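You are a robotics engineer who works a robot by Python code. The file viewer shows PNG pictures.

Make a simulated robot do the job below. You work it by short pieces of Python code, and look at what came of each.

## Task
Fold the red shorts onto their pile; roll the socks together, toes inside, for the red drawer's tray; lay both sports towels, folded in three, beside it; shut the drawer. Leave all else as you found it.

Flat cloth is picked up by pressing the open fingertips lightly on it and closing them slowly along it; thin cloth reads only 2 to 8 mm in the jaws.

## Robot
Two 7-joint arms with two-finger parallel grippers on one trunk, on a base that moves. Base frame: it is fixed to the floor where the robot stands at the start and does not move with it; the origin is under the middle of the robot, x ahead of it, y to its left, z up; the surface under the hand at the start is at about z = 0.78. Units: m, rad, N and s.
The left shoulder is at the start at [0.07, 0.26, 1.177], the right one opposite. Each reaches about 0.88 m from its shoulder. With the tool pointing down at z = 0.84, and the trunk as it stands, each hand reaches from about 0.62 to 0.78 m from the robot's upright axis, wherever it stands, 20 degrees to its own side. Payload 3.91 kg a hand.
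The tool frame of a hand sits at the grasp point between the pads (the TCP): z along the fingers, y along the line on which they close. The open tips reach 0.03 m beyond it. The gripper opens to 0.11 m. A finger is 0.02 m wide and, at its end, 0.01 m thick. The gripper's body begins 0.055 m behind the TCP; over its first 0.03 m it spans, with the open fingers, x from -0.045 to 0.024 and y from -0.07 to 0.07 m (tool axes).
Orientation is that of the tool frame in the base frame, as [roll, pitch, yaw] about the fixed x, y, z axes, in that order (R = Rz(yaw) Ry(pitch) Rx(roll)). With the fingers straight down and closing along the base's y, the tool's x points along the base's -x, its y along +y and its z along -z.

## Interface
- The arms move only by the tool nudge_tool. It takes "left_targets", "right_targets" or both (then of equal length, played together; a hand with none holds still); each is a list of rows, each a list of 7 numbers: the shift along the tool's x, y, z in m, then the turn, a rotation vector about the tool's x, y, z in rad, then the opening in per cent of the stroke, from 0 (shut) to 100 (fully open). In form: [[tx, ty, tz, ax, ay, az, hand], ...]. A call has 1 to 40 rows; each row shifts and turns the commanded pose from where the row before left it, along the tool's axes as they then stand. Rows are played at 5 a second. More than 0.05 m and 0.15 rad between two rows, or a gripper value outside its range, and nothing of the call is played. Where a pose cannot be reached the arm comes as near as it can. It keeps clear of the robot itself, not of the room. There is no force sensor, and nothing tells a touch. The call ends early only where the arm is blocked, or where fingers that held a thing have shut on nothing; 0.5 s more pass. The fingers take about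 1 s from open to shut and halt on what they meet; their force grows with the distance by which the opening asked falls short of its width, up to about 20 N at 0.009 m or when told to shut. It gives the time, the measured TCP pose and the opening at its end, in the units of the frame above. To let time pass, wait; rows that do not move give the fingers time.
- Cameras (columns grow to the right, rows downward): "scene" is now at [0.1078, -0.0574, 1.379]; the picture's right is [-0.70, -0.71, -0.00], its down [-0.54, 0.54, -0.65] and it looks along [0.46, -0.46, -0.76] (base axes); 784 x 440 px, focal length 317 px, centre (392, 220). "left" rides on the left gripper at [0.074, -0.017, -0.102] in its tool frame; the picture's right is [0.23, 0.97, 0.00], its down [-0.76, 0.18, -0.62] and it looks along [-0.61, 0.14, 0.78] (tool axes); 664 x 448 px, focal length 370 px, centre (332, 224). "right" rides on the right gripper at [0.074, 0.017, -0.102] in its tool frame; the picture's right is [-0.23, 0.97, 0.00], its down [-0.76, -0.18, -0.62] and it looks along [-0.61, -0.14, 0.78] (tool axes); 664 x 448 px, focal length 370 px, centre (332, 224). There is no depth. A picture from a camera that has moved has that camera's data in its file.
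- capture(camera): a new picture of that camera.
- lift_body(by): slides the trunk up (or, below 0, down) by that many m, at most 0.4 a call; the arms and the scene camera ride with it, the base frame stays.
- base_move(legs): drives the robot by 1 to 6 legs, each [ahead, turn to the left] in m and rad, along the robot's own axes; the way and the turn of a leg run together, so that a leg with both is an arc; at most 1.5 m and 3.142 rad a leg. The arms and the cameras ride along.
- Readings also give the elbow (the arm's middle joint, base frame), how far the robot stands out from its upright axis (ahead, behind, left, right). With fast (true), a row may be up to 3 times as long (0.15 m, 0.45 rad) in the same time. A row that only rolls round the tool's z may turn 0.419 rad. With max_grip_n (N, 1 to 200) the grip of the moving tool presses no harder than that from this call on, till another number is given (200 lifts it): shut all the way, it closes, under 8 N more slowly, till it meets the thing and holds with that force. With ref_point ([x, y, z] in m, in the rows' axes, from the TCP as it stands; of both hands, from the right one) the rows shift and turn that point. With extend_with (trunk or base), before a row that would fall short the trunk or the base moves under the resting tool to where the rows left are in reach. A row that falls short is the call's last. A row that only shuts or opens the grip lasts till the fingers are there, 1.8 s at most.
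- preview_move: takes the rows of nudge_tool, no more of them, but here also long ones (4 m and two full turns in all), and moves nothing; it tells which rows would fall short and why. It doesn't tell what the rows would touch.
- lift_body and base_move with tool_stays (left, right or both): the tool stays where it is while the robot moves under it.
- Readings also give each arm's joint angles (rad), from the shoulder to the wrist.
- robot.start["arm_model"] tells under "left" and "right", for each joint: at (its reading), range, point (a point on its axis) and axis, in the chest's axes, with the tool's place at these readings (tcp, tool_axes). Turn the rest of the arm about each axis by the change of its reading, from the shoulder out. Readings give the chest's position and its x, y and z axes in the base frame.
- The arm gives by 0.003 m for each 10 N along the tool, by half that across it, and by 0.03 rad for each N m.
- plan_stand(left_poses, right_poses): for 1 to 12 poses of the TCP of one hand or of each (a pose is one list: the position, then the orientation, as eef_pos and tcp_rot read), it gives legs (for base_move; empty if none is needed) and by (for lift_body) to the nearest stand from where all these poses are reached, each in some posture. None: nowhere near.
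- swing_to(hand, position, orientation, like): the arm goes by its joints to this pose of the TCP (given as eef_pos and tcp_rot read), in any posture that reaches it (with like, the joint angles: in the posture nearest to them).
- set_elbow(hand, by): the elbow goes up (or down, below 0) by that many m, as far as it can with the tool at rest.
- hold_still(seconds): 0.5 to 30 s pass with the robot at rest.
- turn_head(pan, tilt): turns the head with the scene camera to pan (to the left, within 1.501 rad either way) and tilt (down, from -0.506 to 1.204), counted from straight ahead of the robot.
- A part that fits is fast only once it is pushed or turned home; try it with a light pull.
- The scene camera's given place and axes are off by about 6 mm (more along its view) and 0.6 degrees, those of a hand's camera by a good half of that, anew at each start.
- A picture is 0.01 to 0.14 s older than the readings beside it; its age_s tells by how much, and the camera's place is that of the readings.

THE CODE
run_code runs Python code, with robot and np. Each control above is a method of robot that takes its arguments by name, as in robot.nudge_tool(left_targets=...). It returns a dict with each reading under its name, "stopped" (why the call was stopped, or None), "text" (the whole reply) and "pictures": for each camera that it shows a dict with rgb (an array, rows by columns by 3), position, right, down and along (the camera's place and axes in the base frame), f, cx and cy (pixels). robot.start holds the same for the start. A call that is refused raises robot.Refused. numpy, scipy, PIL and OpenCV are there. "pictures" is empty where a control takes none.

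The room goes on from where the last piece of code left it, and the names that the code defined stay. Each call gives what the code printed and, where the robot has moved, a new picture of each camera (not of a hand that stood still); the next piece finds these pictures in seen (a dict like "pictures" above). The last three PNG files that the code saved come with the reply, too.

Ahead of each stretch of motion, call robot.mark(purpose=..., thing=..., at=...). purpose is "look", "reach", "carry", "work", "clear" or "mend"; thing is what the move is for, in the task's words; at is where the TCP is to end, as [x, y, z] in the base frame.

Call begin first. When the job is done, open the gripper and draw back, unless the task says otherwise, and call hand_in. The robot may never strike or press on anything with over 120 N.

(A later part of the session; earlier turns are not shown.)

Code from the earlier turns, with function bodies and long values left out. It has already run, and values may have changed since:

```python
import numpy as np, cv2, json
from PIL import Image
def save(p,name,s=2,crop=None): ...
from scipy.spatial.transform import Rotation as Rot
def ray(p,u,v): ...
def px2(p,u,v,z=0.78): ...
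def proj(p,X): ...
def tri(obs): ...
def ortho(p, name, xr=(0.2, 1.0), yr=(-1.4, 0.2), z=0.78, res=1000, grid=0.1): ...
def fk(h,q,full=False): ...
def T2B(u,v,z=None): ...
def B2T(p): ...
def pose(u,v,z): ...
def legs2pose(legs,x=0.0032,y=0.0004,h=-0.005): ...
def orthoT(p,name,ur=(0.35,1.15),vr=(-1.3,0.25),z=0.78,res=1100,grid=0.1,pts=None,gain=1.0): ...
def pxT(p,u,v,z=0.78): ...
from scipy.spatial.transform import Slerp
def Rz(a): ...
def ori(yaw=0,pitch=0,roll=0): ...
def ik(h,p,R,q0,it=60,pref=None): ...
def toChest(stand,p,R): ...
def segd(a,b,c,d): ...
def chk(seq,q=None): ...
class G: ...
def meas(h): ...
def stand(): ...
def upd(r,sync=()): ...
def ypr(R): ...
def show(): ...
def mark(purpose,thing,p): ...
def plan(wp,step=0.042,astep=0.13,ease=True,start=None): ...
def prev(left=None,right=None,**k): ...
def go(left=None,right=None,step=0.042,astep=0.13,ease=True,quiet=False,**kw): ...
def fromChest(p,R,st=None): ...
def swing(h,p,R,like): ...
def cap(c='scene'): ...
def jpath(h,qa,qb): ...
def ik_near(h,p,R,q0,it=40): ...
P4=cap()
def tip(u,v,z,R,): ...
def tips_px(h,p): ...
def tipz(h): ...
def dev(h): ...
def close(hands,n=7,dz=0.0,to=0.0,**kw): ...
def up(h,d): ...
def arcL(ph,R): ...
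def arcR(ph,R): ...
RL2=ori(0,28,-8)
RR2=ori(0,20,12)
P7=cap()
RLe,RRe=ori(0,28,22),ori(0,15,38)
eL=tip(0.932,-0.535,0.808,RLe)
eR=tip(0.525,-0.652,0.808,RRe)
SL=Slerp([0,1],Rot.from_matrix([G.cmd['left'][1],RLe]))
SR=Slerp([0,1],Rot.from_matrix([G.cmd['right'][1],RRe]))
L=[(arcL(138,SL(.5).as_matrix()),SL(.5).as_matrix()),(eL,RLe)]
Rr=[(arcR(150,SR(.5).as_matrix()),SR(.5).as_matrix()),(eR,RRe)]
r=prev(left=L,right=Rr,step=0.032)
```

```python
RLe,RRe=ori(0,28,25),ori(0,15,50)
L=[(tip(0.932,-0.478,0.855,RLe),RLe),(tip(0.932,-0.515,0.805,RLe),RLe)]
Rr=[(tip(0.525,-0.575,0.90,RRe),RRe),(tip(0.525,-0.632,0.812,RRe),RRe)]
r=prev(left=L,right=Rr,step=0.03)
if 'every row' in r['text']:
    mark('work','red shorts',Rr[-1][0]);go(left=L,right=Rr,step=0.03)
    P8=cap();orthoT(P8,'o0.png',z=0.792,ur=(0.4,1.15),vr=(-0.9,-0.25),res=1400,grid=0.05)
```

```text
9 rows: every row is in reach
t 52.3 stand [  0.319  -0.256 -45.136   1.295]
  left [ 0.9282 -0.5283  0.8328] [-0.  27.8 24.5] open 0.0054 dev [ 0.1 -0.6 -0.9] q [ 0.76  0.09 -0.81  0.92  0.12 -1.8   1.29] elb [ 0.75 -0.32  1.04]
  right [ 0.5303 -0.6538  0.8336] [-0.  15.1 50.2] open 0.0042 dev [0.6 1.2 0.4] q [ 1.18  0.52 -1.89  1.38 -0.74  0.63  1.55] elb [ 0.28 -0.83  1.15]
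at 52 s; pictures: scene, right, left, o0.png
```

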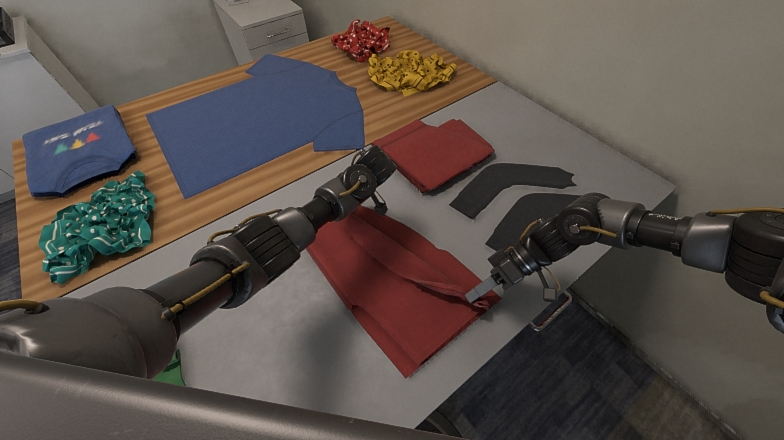

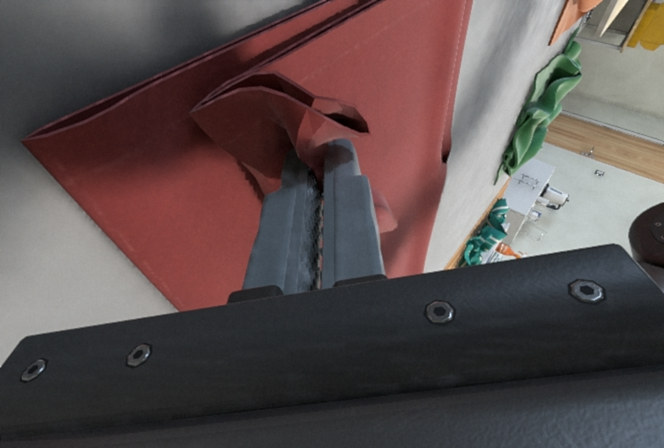

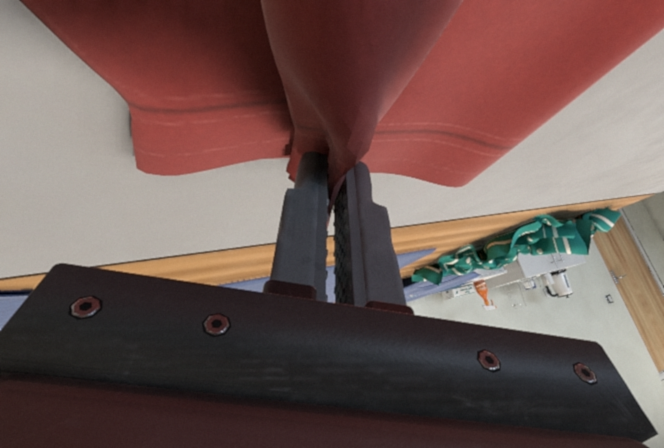

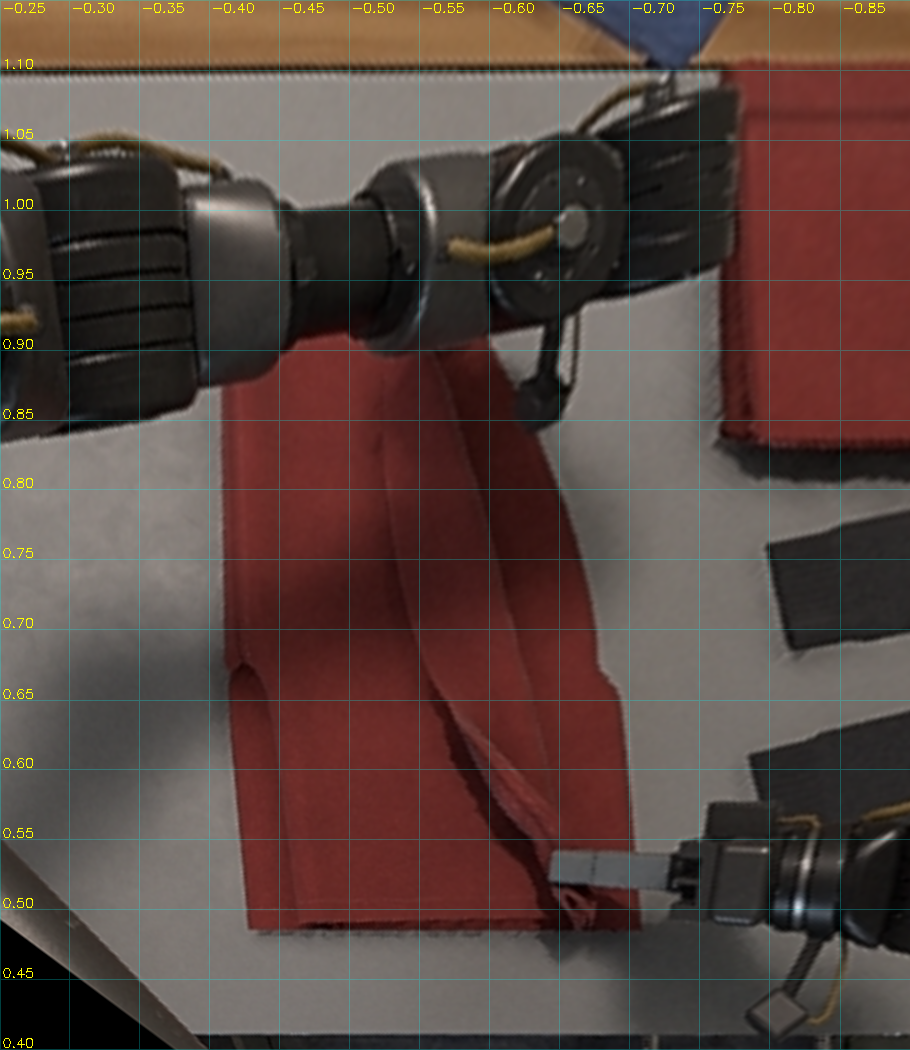

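```python
mark('work','red shorts',tip(0.525,-0.675,0.812,RRe))
go(left=[(tip(0.932,-0.552,0.808,RLe),RLe,0)],right=[(tip(0.525,-0.678,0.812,RRe),RRe,0)],step=0.02,quiet=True)
mark('clear','red shorts',tip(0.53,-0.73,0.90,RRe))
L=[(tip(0.932,-0.556,0.812,RLe),RLe,35),(tip(0.93,-0.575,0.835,RLe),RLe,50),(tip(0.915,-0.585,0.89,RLe),ori(0,28,10),55)]
Rr=[(tip(0.525,-0.684,0.818,RRe),RRe,35),(tip(0.525,-0.715,0.84,RRe),RRe,50),(tip(0.535,-0.75,0.90,RRe),ori(10,15,35),55)]
r=prev(left=L,right=Rr,step=0.02)
if 'every row' in r['text']:
    go(left=L,right=Rr,step=0.02)
    P8=cap();orthoT(P8,'o0.png',z=0.792,ur=(0.4,1.15),vr=(-0.9,-0.25),res=1400,grid=0.05)
```

```text
9 rows: every row is in reach
t 61.2 stand [  0.319  -0.256 -45.136   1.295]
  left [ 0.911  -0.5969  0.9181] [-0.  28.1  9.5] open 0.0603 dev [-0.1  0.8 -0.6] q [ 0.8   0.07 -0.74  1.16  0.13 -1.83  1.23] elb [ 0.76 -0.33  1.05]
  right [ 0.54   -0.7729  0.9216] [ 9.9 15.2 34.9] open 0.0612 dev [0.3 0.1 0.4] q [ 1.5   0.53 -2.04  1.32 -0.9   0.7   1.41] elb [ 0.3  -0.85  1.26]
at 61 s; pictures: scene, right, left, o0.png
```

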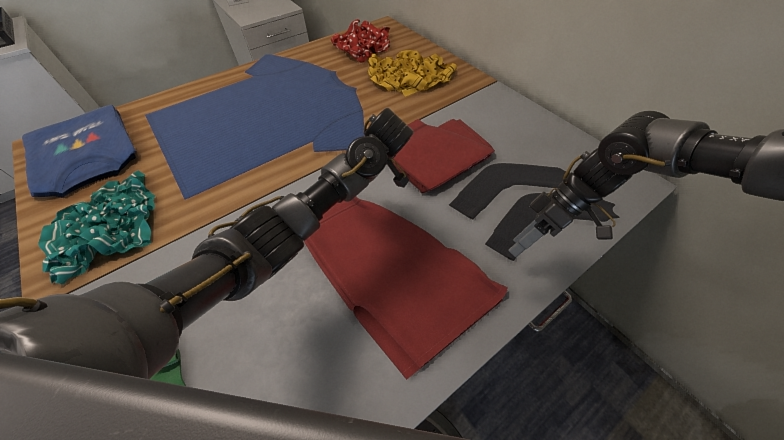

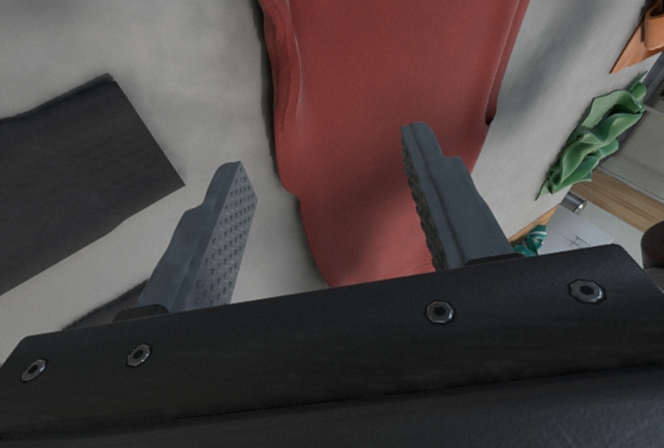

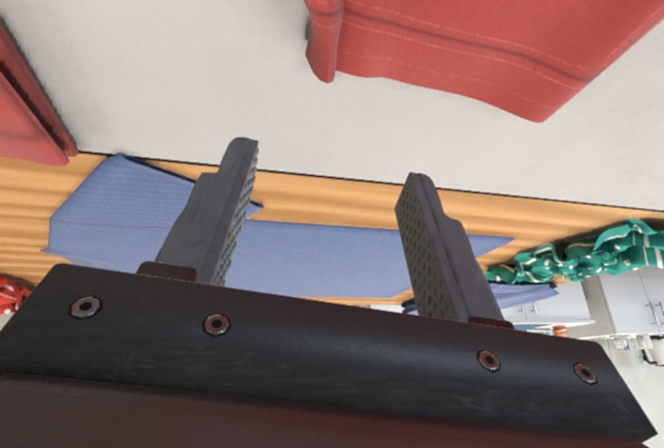

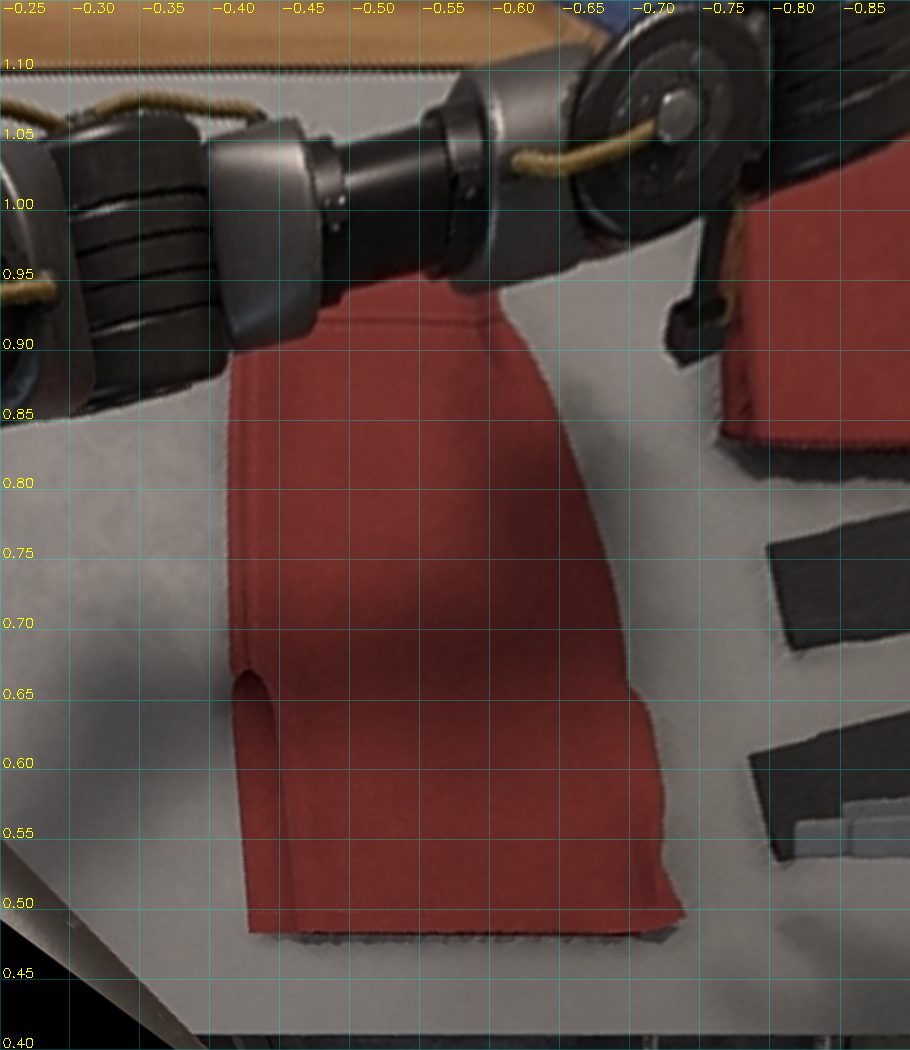

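```python
RL=ori(-90,20);RR=ori(90,15)
pl=tip(0.707,-0.462,0.812,RL);pr=tip(0.707,-0.643,0.812,RR)
L=[(np.array([0.80,-0.50,0.93]),ori(-50,24,5),70),(pl+[0,0,0.04],RL,74),(pl,RL,74)]
Rr=[(np.array([0.62,-0.73,0.93]),ori(50,18,15),70),(pr+[0,-0.005,0.04],RR,74),(pr,RR,74)]
r=prev(left=L,right=Rr)
if 'every row' in r['text']:
    mark('reach','red shorts',pr);go(left=L,right=Rr)
```

```text
15 rows: left hand would fall short: row 9, 10, 11, 12, 13 (row 9: the arm would meet the robot's body; short by 0.013 m and 0.087 rad; another posture of the arm reaches the last pose; with extend_with the robot looks for a place from which the rows are in reach)
at 61 s; pictures: scene
```

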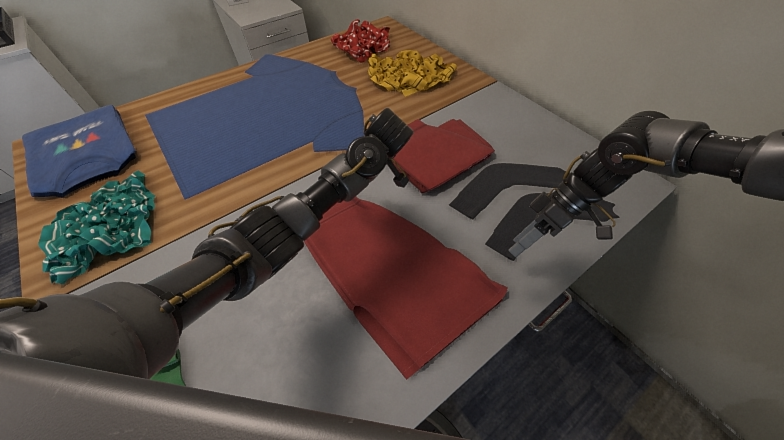

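```python
def swing_auto(h,p,R,q0s):
    pc,Rc=toChest(stand(),p,R)
    for q0 in q0s:
        q,e=ik_near(h,pc,Rc,q0);print('try',q.round(2),round(e,4),np.round(jpath(h,np.array(G.st[h+'_joint angles']),q)[:2],3))
        if e>2e-3: continue
        try:
            swing(h,p,R,q);return True
        except robot.Refused as ex: print('refused',ex)
    return False
mark('reach','red shorts',pl)
if swing_auto('left',pl+[0,0,0.07],RL,[[1.2,0.5,-1.5,2.1,-1.1,-0.6,0.8],[0.9,0.5,-1.2,2.1,-1.0,-0.9,0.6]]):
    L=[(pl+[0,0,0.045],RL,74),(pl+[0,0,0.025],RL,74),(pl,RL,74)]
    r=prev(left=L,right=Rr)
    if 'every row' in r['text']: go(left=L,right=Rr)
show()
```

```text
try [ 1.17  0.55 -1.54  2.17 -1.33 -0.63  2.28] 0.0 [0.163 0.   ]
13 rows: every row is in reach
t 66.8 stand [  0.319  -0.256 -45.136   1.296]
  left [ 0.7072 -0.4616  0.8435] [-89.9  19.9   0.2] open 0.0813 dev [ 0.2 -0.4 -0.1] q [ 1.06  0.57 -1.65  2.01 -1.06 -0.72  1.99] elb [ 0.88 -0.21  1.13]
  right [ 0.7074 -0.641   0.8436] [90.  15.1  0.1] open 0.0801 dev [0.4 0.1 0. ] q [ 1.43 -0.14 -2.22  0.93 -0.85  0.48  0.44] elb [ 0.49 -0.7   1.22]
t 66.8 stand [  0.319  -0.256 -45.136   1.296]
  left [ 0.7072 -0.4616  0.8435] [-89.9  19.9   0.2] open 0.0813 dev [ 0.2 -0.4 -0.1] q [ 1.06  0.57 -1.65  2.01 -1.06 -0.72  1.99] elb [ 0.88 -0.21  1.13]
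  right [ 0.7074 -0.641   0.8436] [90.  15.1  0.1] open 0.0801 dev [0.4 0.1 0. ] q [ 1.43 -0.14 -2.22  0.93 -0.85  0.48  0.44] elb [ 0.49 -0.7   1.22]
at 67 s; pictures: scene, right, left
```

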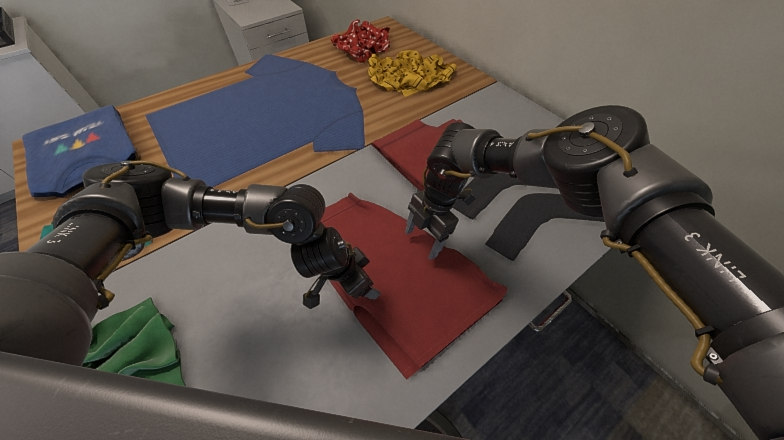

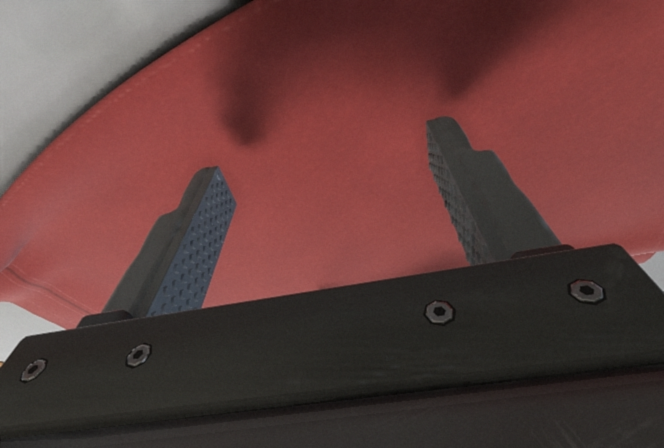

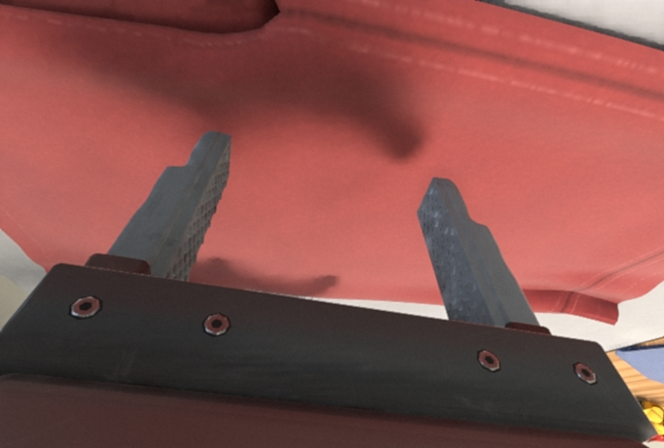

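```python
mark('reach','red shorts',tip(0.707,-0.643,0.784,RR))
go(left=[(tip(0.707,-0.460,0.7845,RL),RL)],right=[(tip(0.707,-0.643,0.7845,RR),RR)],step=0.012,quiet=True)
print([(dev(h),np.round(tipz(h),4)) for h in ('left','right')])
dz={h:dev(h)[2] for h in ('left','right')}
if min(dz.values())<1.2:
    go(**{h:[(up(h,[0,0,-0.002 if dz[h]<1.2 else 0]),)] for h in dz},quiet=True);print([(dev(h),np.round(tipz(h),4)) for h in ('left','right')])
mark('work','red shorts',up('right',[0,0,0.08]))
close(['left','right'],n=6)
A=cap('left');B=cap('right');Image.fromarray(np.hstack([A['rgb'],B['rgb']])).save('a.png')
go(left=[(up('left',[0,0,0.08]),)],right=[(up('right',[0,0,0.08]),)],step=0.025)
```

```text
[(array([-0.1,  0. ,  0.5]), array([0.7849, 0.7851])), (array([0.4, 0.2, 1.1]), array([0.7856, 0.7856]))]
[(array([-0.2,  0.2,  1.7]), array([0.7841, 0.7843])), (array([0.5, 0.3, 2.1]), array([0.7846, 0.7846]))]
closed [('left', 0.0084, array([-0.1, -0.6,  3.2])), ('right', 0.0108, array([0.5, 0.8, 2.4]))]
t 74.4 stand [  0.319  -0.256 -45.136   1.295]
  left [ 0.7078 -0.459   0.8941] [-89.7  19.9  -0.1] open 0.0081 dev [ 0.8  0.1 -0. ] q [ 1.18  0.57 -1.63  2.14 -1.21 -0.66  2.21] elb [ 0.89 -0.22  1.16]
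  right [ 0.7081 -0.6407  0.8949] [90.1 15.1 -0. ] open 0.0105 dev [1.1 0.4 0.8] q [ 1.5  -0.08 -2.08  1.04 -0.98  0.42  0.43] elb [ 0.49 -0.71  1.25]
at 74 s; pictures: scene, right, left, a.png
```

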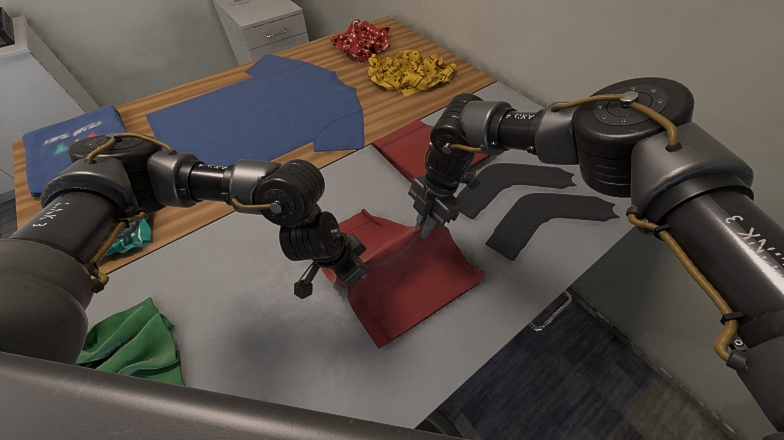

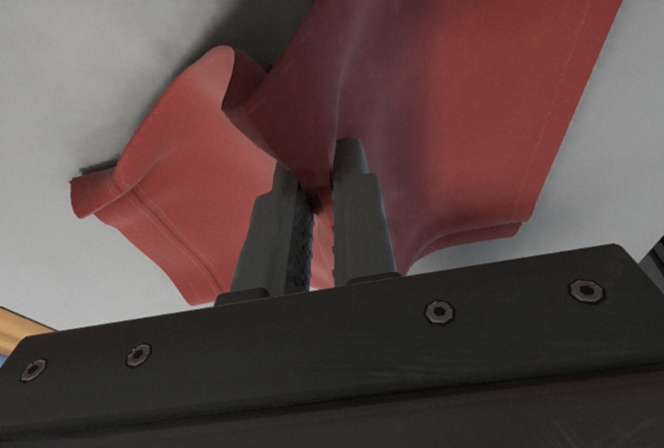

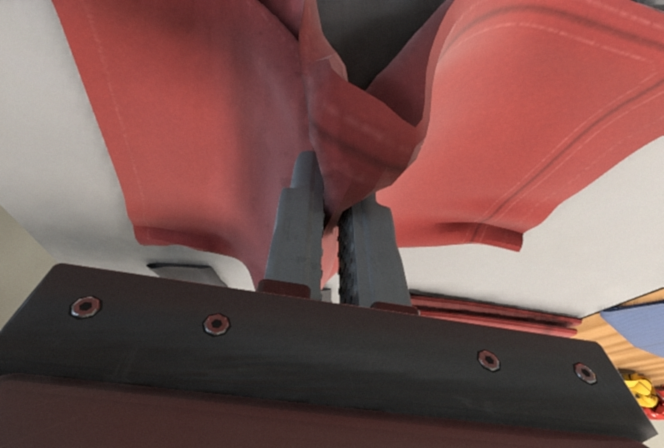

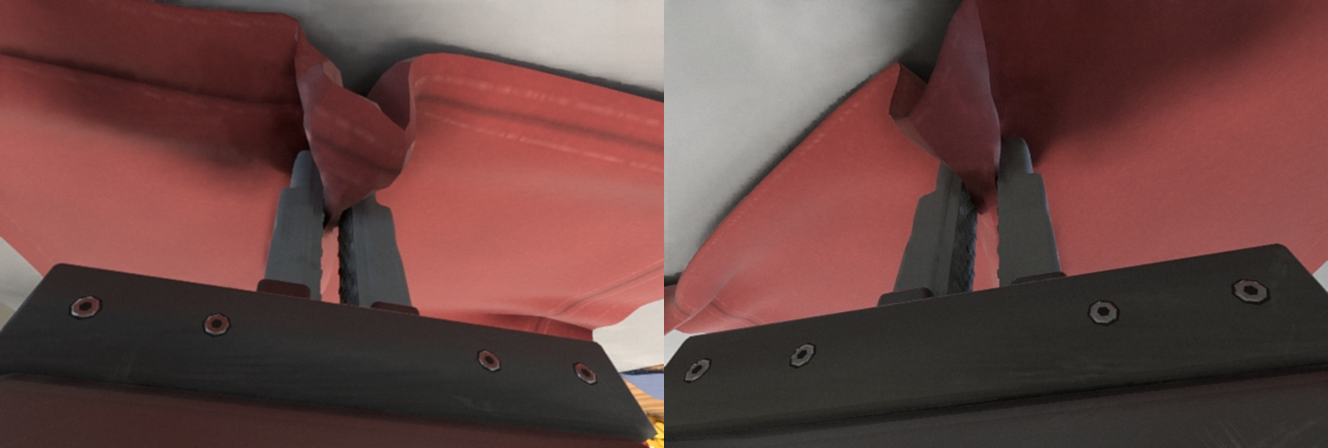

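```python
mark('carry','red shorts',up('right',[0.03,0,0.21]))
upd(robot.lift_body(by=0.11),('left','right'))
L=[(up('left',[0.05,0,0.10]),ori(-90,20,8))];Rr=[(up('right',[0.05,0,0.10]),ori(90,15,-8))]
r=prev(left=L,right=Rr)
if 'every row' in r['text']: go(left=L,right=Rr,step=0.03)
print(G.st['stands out'])
```

```text
4 rows: every row is in reach
t 78.9 stand [  0.319  -0.256 -45.136   1.406]
  left [ 0.7579 -0.4593  1.1036] [-90.1  20.    8.2] open 0.0081 dev [-0.2  0.2  1. ] q [ 1.64  0.54 -1.89  2.28 -1.22 -0.5   2.5 ] elb [ 0.91 -0.25  1.42]
  right [ 0.7573 -0.6413  1.1047] [89.7 14.9 -7.8] open 0.0105 dev [-0.9 -0.2  1.1] q [ 1.66 -0.07 -1.97  1.1  -0.99  0.43  0.51] elb [ 0.48 -0.72  1.42]
[0.65, 0.28, 0.5, 0.32]
at 79 s; pictures: scene, right, left
```

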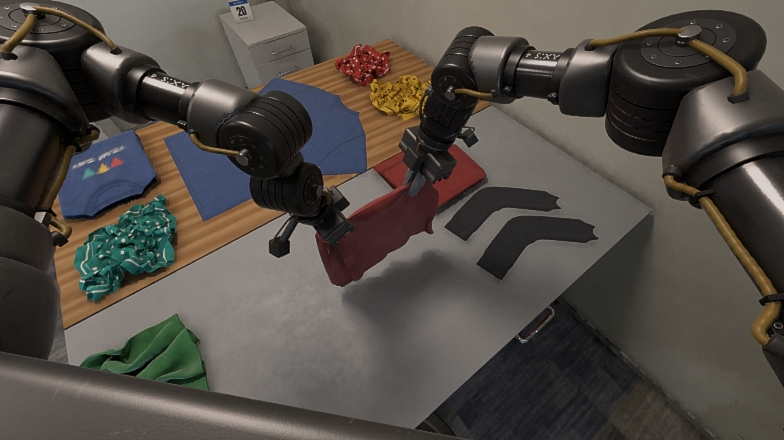

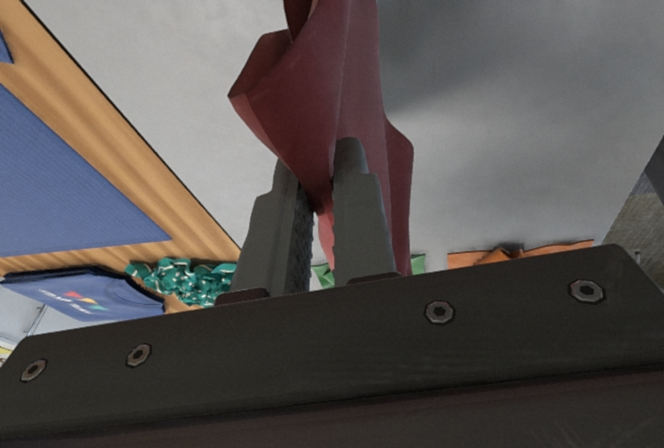

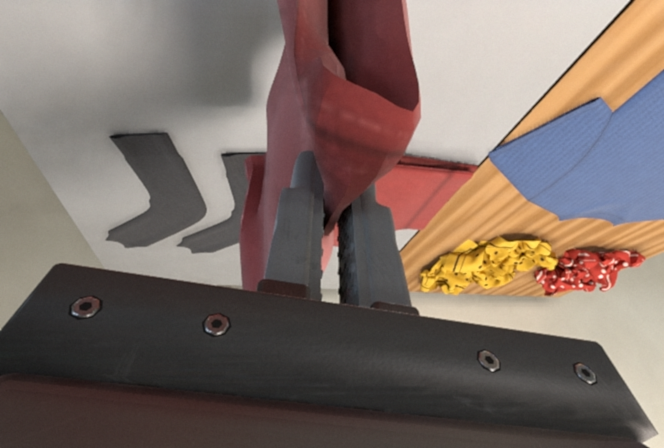

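```python
def simlegs(legs):
    u,v,th,_=stand();h=np.radians(th)
    for a,t in legs:
        if abs(t)<1e-6: u+=a*np.cos(h);v+=a*np.sin(h)
        else: u+=a/t*(np.sin(h+t)-np.sin(h)); v+=-a/t*(np.cos(h+t)-np.cos(h)); h+=t
        print('  ->',round(u,3),round(v,3),round(np.degrees(h),1))
def drive(legs,**k):
    legs=[[float(a),float(np.radians(t))] for a,t in legs];simlegs(legs)
    r=upd(robot.base_move(legs=legs,**k),('left','right'));show();return r
mark('carry','red shorts',[0.86,-0.86,1.10])
drive([[-0.15,-43],[0.315,0],[0.19,60]]);
```

```text
-> 0.261 -0.122 -88.1
  -> 0.271 -0.437 -88.1
  -> 0.367 -0.591 -28.1
t 86.3 stand [  0.366  -0.591 -28.291   1.406]
  left [ 0.8476 -0.6541  1.1031] [-73.1  19.8   8. ] open 0.0081 dev [0. 0. 0.] q [ 1.64  0.54 -1.88  2.28 -1.22 -0.5   2.5 ] elb [ 0.93 -0.41  1.42]
  right [ 0.9004 -0.8278  1.1046] [106.6  14.9  -7.7] open 0.0099 dev [0. 0. 0.] q [ 1.66 -0.07 -1.97  1.1  -0.99  0.43  0.51] elb [ 0.66 -0.98  1.42]
at 86 s; pictures: scene, right, left
```

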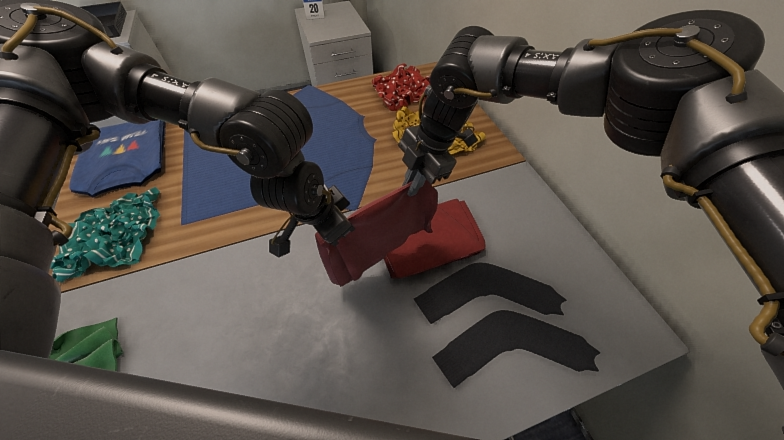

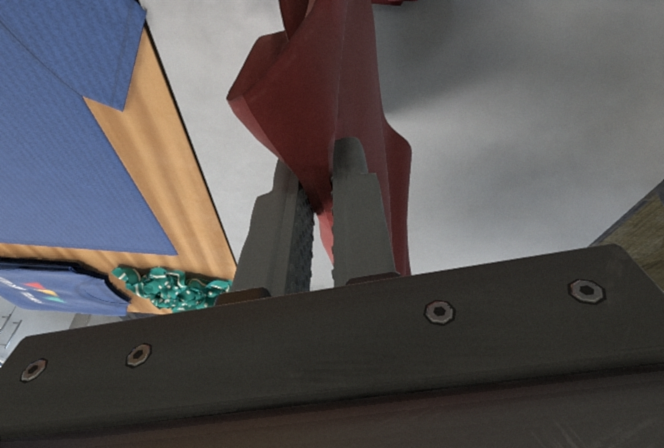

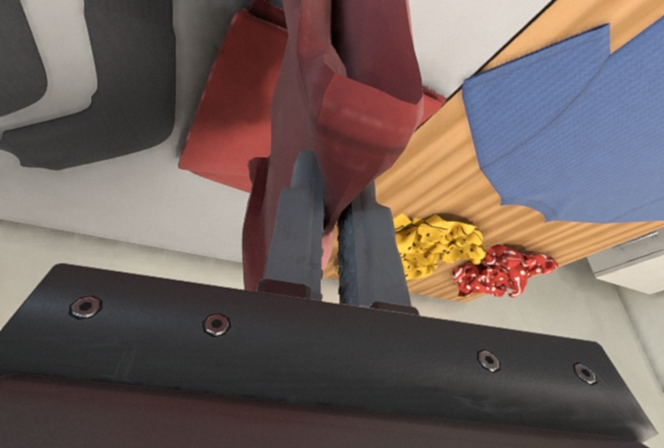

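```python
P9=seen['scene'];P9l=seen['left'];P9r=seen['right']
a=cv2.resize(P4['rgb'][80:160,415:545],None,fx=7,fy=7,interpolation=cv2.INTER_CUBIC)
b=cv2.resize(P7['rgb'][115:195,370:500],None,fx=7,fy=7,interpolation=cv2.INTER_CUBIC)
Image.fromarray(np.clip(np.hstack([a,b])*1.4,0,255).astype(np.uint8)).save('a.png')
save(np.clip(P9['rgb']*1.5,0,255).astype(np.uint8),'b.png',6,crop=(300,160,510,300))
X,e=tri([(P4,535,120.5),(P7,494,152),(P9,486,251),(P9l,179,166)]);print('near right',B2T(X).round(3),e)
X,e=tri([(P4,423.5,105),(P7,373,143),(P9l,445,99)]);print('far left',B2T(X).round(3),e)
```

```text
near right [ 0.834 -1.057  0.798] [array([-0.9,  2.2]), array([-0.2, -1. ]), array([-0.3, -2.1]), array([-3.9,  0.2])]
far left [ 1.069 -0.748  0.829] [array([-1. , -0.3]), array([-1.7, -0.3]), array([-7.8,  1.3])]
at 86 s; pictures: a.png, b.png
```

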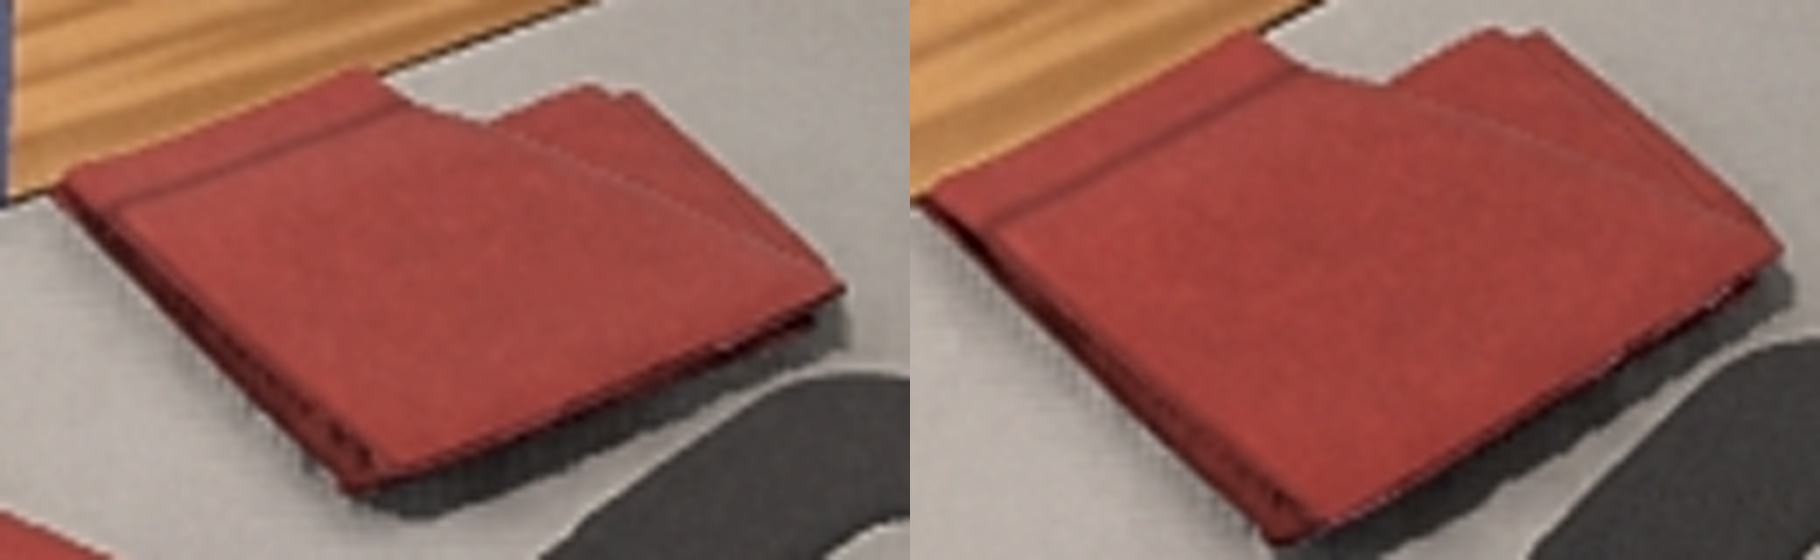

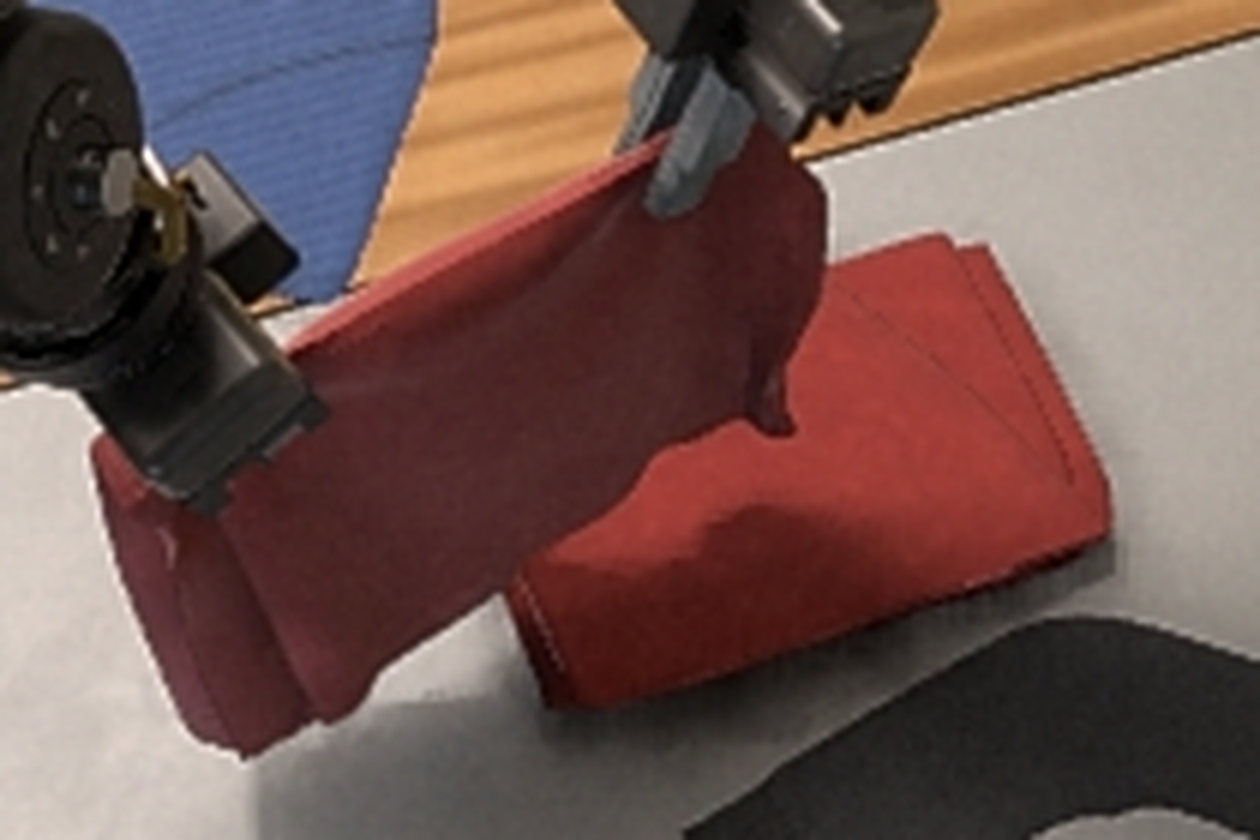

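```python
def tc(u,v,z,R): return np.array([u,v,z])-R[:,2]*0.03
def lay(u0,lean0,lean1,pl_=18,pr_=8):
    L=[];Rr=[]
    pts=[(u0-0.01,1.075,lean0),(u0,1.035,lean0),(u0-0.045,0.992,lean0),(u0-0.10,0.945,(lean0+lean1)/2),(u0-0.155,0.892,lean1),(0.865,0.838,lean1)]
    for u,z,l in pts:
        a=ori(-90,pl_,l);b=ori(90,pr_,-l)
        L.append((tc(u,-0.816,z,a),a));Rr.append((tc(u,-1.001,z,b),b))
    return L,Rr
for args in [(1.085,35,45),(1.085,45,45),(1.075,45,45,25,5)]:
    L,Rr=lay(*args);prev(left=L,right=Rr,step=0.03)
```

```text
22 rows: right hand would fall short: row 11 (row 11: joint 3 at its end (1 is at the shoulder); short by 0.029 m and 0.0 rad; another posture of the arm reaches the last pose; with extend_with the robot looks for a place from which the rows are in reach)
21 rows: every row is in reach
21 rows: every row is in reach
at 89 s; pictures: scene
```

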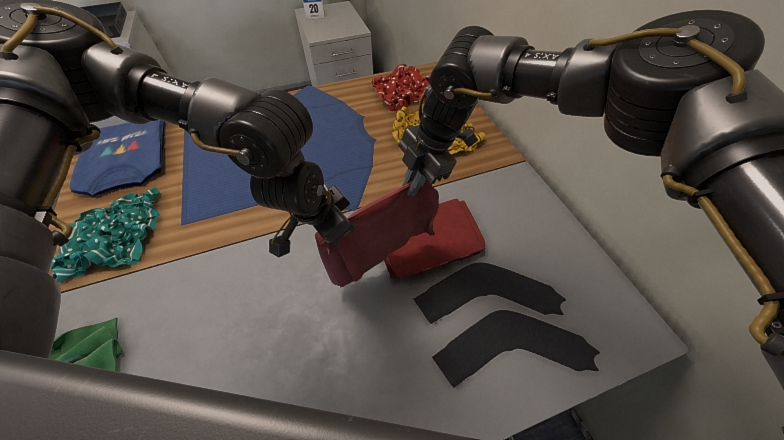

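```python
show()
L,Rr=lay(1.075,45,45)
mark('carry','red shorts',Rr[0][0])
r=prev(left=L[:1],right=Rr[:1],step=0.03)
if 'every row' in r['text']:
    go(left=L[:1],right=Rr[:1],step=0.03)
    A=cap('left');B=cap('right');C=cap()
    orthoT(C,'o0.png',z=0.81,ur=(0.7,1.3),vr=(-1.2,-0.6),res=1400,grid=0.05,gain=1.3)
```

```text
t 86.3 stand [  0.366  -0.591 -28.291   1.406]
  left [ 0.8476 -0.6541  1.1031] [-73.1  19.8   8. ] open 0.0081 dev [0. 0. 0.] q [ 1.64  0.54 -1.88  2.28 -1.22 -0.5   2.5 ] elb [ 0.93 -0.41  1.42]
  right [ 0.9004 -0.8278  1.1046] [106.6  14.9  -7.7] open 0.0099 dev [0. 0. 0.] q [ 1.66 -0.07 -1.97  1.1  -0.99  0.43  0.51] elb [ 0.66 -0.98  1.42]
10 rows: every row is in reach
t 91.3 stand [  0.366  -0.591 -28.291   1.407]
  left [ 1.0428 -0.8136  1.0957] [-90.3  18.5  44.8] open 0.0081 dev [-0.9 -4.2  0.5] q [ 1.58  0.16 -2.03  1.39 -0.98 -0.73  1.83] elb [ 0.9  -0.55  1.4 ]
  right [ 1.0434 -1.0007  1.0962] [ 90.6   8.2 -45. ] open 0.0102 dev [-0.4  3.2  0.2] q [ 1.46  0.11 -1.91  0.81 -0.44  0.04  0.39] elb [ 0.63 -1.04  1.36]
at 91 s; pictures: scene, right, left, o0.png
```

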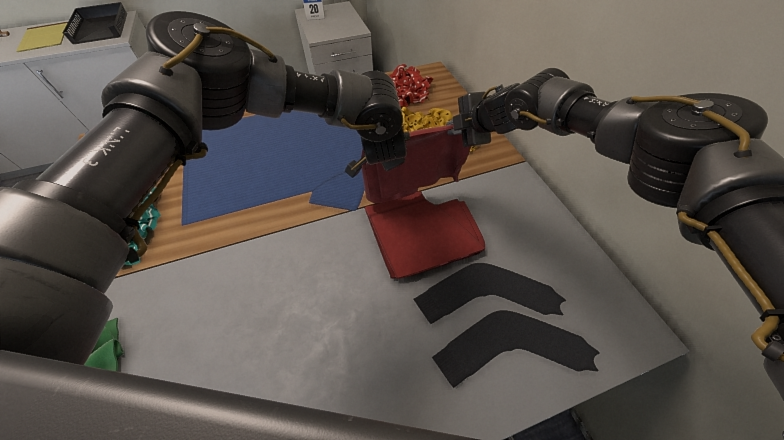

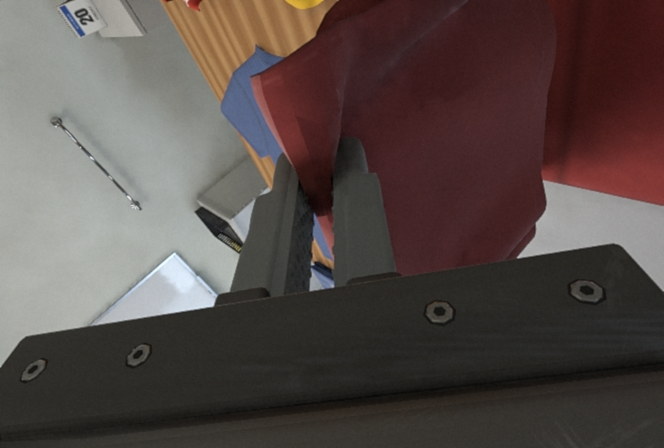

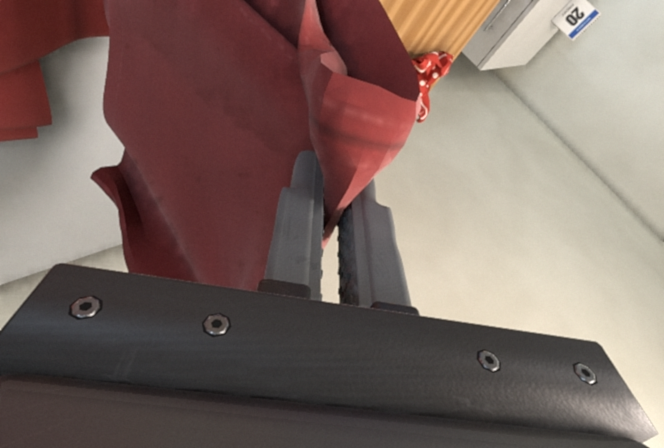

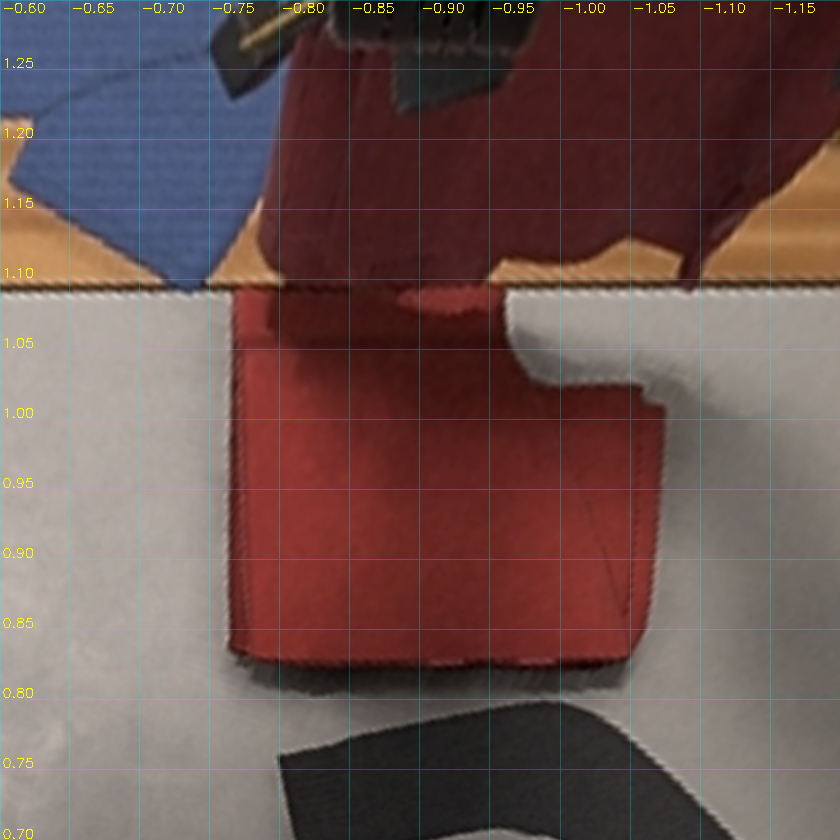

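```python
L=[];Rr=[]
for u,z in [(1.068,1.04),(1.035,0.998),(0.982,0.948),(0.925,0.893),(0.868,0.84)]:
    a=ori(-90,18,45);b=ori(90,8,-45)
    L.append((tc(u,-0.821,z,a),a));Rr.append((tc(u,-0.995,z,b),b))
r=prev(left=L,right=Rr,step=0.024)
if 'every row' in r['text']:
    mark('carry','red shorts',Rr[-1][0]);go(left=L,right=Rr,step=0.024)
    C=cap();orthoT(C,'o0.png',z=0.82,ur=(0.7,1.3),vr=(-1.2,-0.6),res=1400,grid=0.05,gain=1.3)
```

```text
15 rows: every row is in reach
t 97.2 stand [  0.366  -0.591 -28.291   1.406]
  left [ 0.8464 -0.815   0.86  ] [-89.9  18.1  44.9] open 0.0081 dev [-0.4 -0.6 -0.2] q [ 1.06 -0.12 -2.18  1.19 -0.9  -1.12  2.  ] elb [ 0.8  -0.61  1.21]
  right [ 0.8463 -0.9984  0.8606] [ 89.9   8.1 -45.1] open 0.0102 dev [-0.4 -0.5 -0.4] q [ 1.06  0.4  -2.08  1.21  0.07 -0.3   0.19] elb [ 0.52 -1.11  1.22]
at 97 s; pictures: scene, right, left, o0.png
```

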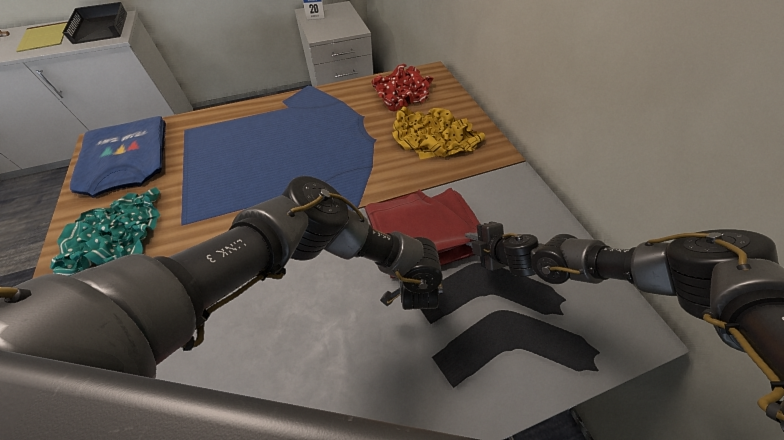

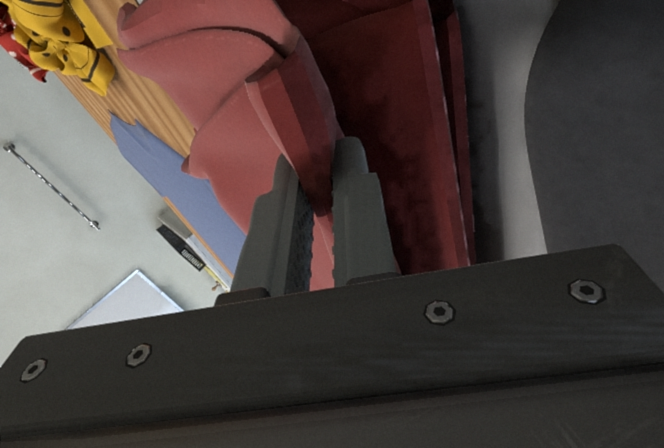

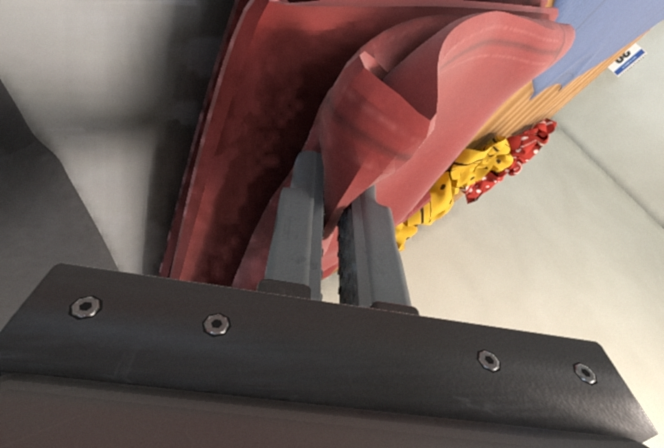

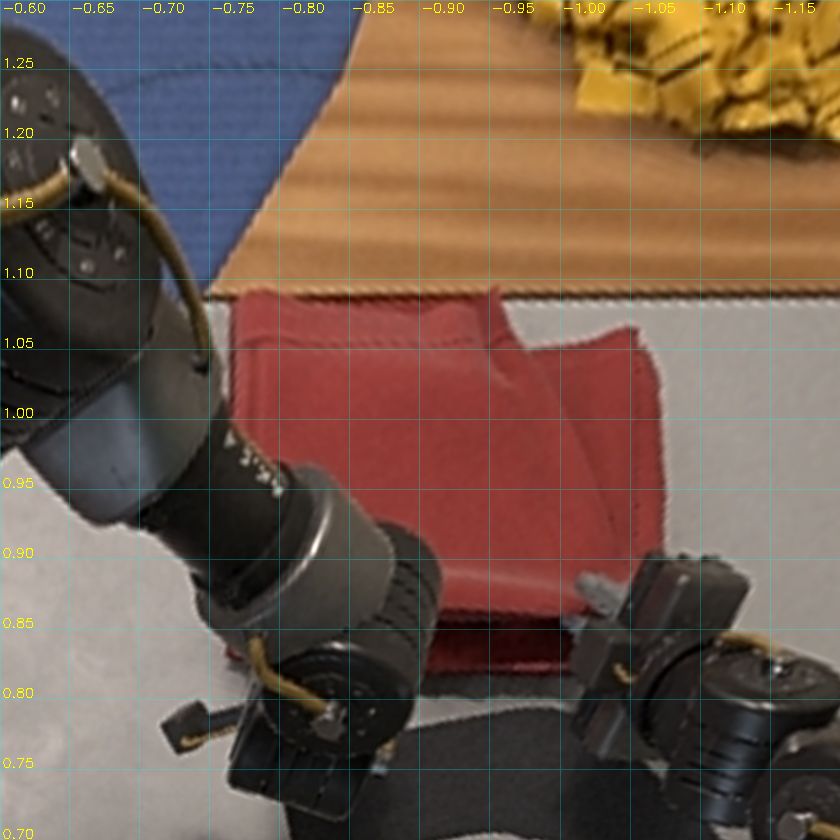

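```python
a=ori(-90,18,48);b=ori(90,8,-48)
mark('carry','red shorts',tc(0.858,-0.995,0.831,b))
go(left=[(tc(0.858,-0.821,0.831,a),a,0)],right=[(tc(0.858,-0.995,0.831,b),b,0)],step=0.01,quiet=True)
L=[(tc(0.853,-0.821,0.832,a),a,24),(tc(0.825,-0.821,0.836,a),a,30),(tc(0.79,-0.821,0.845,a),a,32),(tc(0.745,-0.81,0.89,a),ori(-90,18,30),36)]
Rr=[(tc(0.853,-0.995,0.832,b),b,24),(tc(0.825,-0.995,0.836,b),b,30),(tc(0.79,-0.997,0.845,b),b,32),(tc(0.735,-1.03,0.89,b),ori(75,8,-30),36)]
r=prev(left=L,right=Rr,step=0.02)
if 'every row' in r['text']:
    mark('clear','red shorts',Rr[-1][0]);go(left=L,right=Rr,step=0.02)
    C=cap();orthoT(C,'o0.png',z=0.82,ur=(0.7,1.3),vr=(-1.2,-0.6),res=1400,grid=0.05,gain=1.3)
```

```text
10 rows: every row is in reach
t 102.5 stand [  0.366  -0.591 -28.291   1.406]
  left [ 0.7222 -0.8039  0.9093] [-89.9  17.9  30. ] open 0.0402 dev [-0.5 -0.1  0.2] q [ 0.62  0.02 -1.32  1.57 -1.4  -1.55  1.73] elb [ 0.74 -0.52  1.1 ]
  right [ 0.712  -1.0327  0.9097] [ 75.    8.1 -30.3] open 0.0381 dev [-0.7  0.1 -0.2] q [ 1.2   0.7  -2.08  1.76 -0.29 -0.61  0.5 ] elb [ 0.44 -1.18  1.28]
at 103 s; pictures: scene, right, left, o0.png
```

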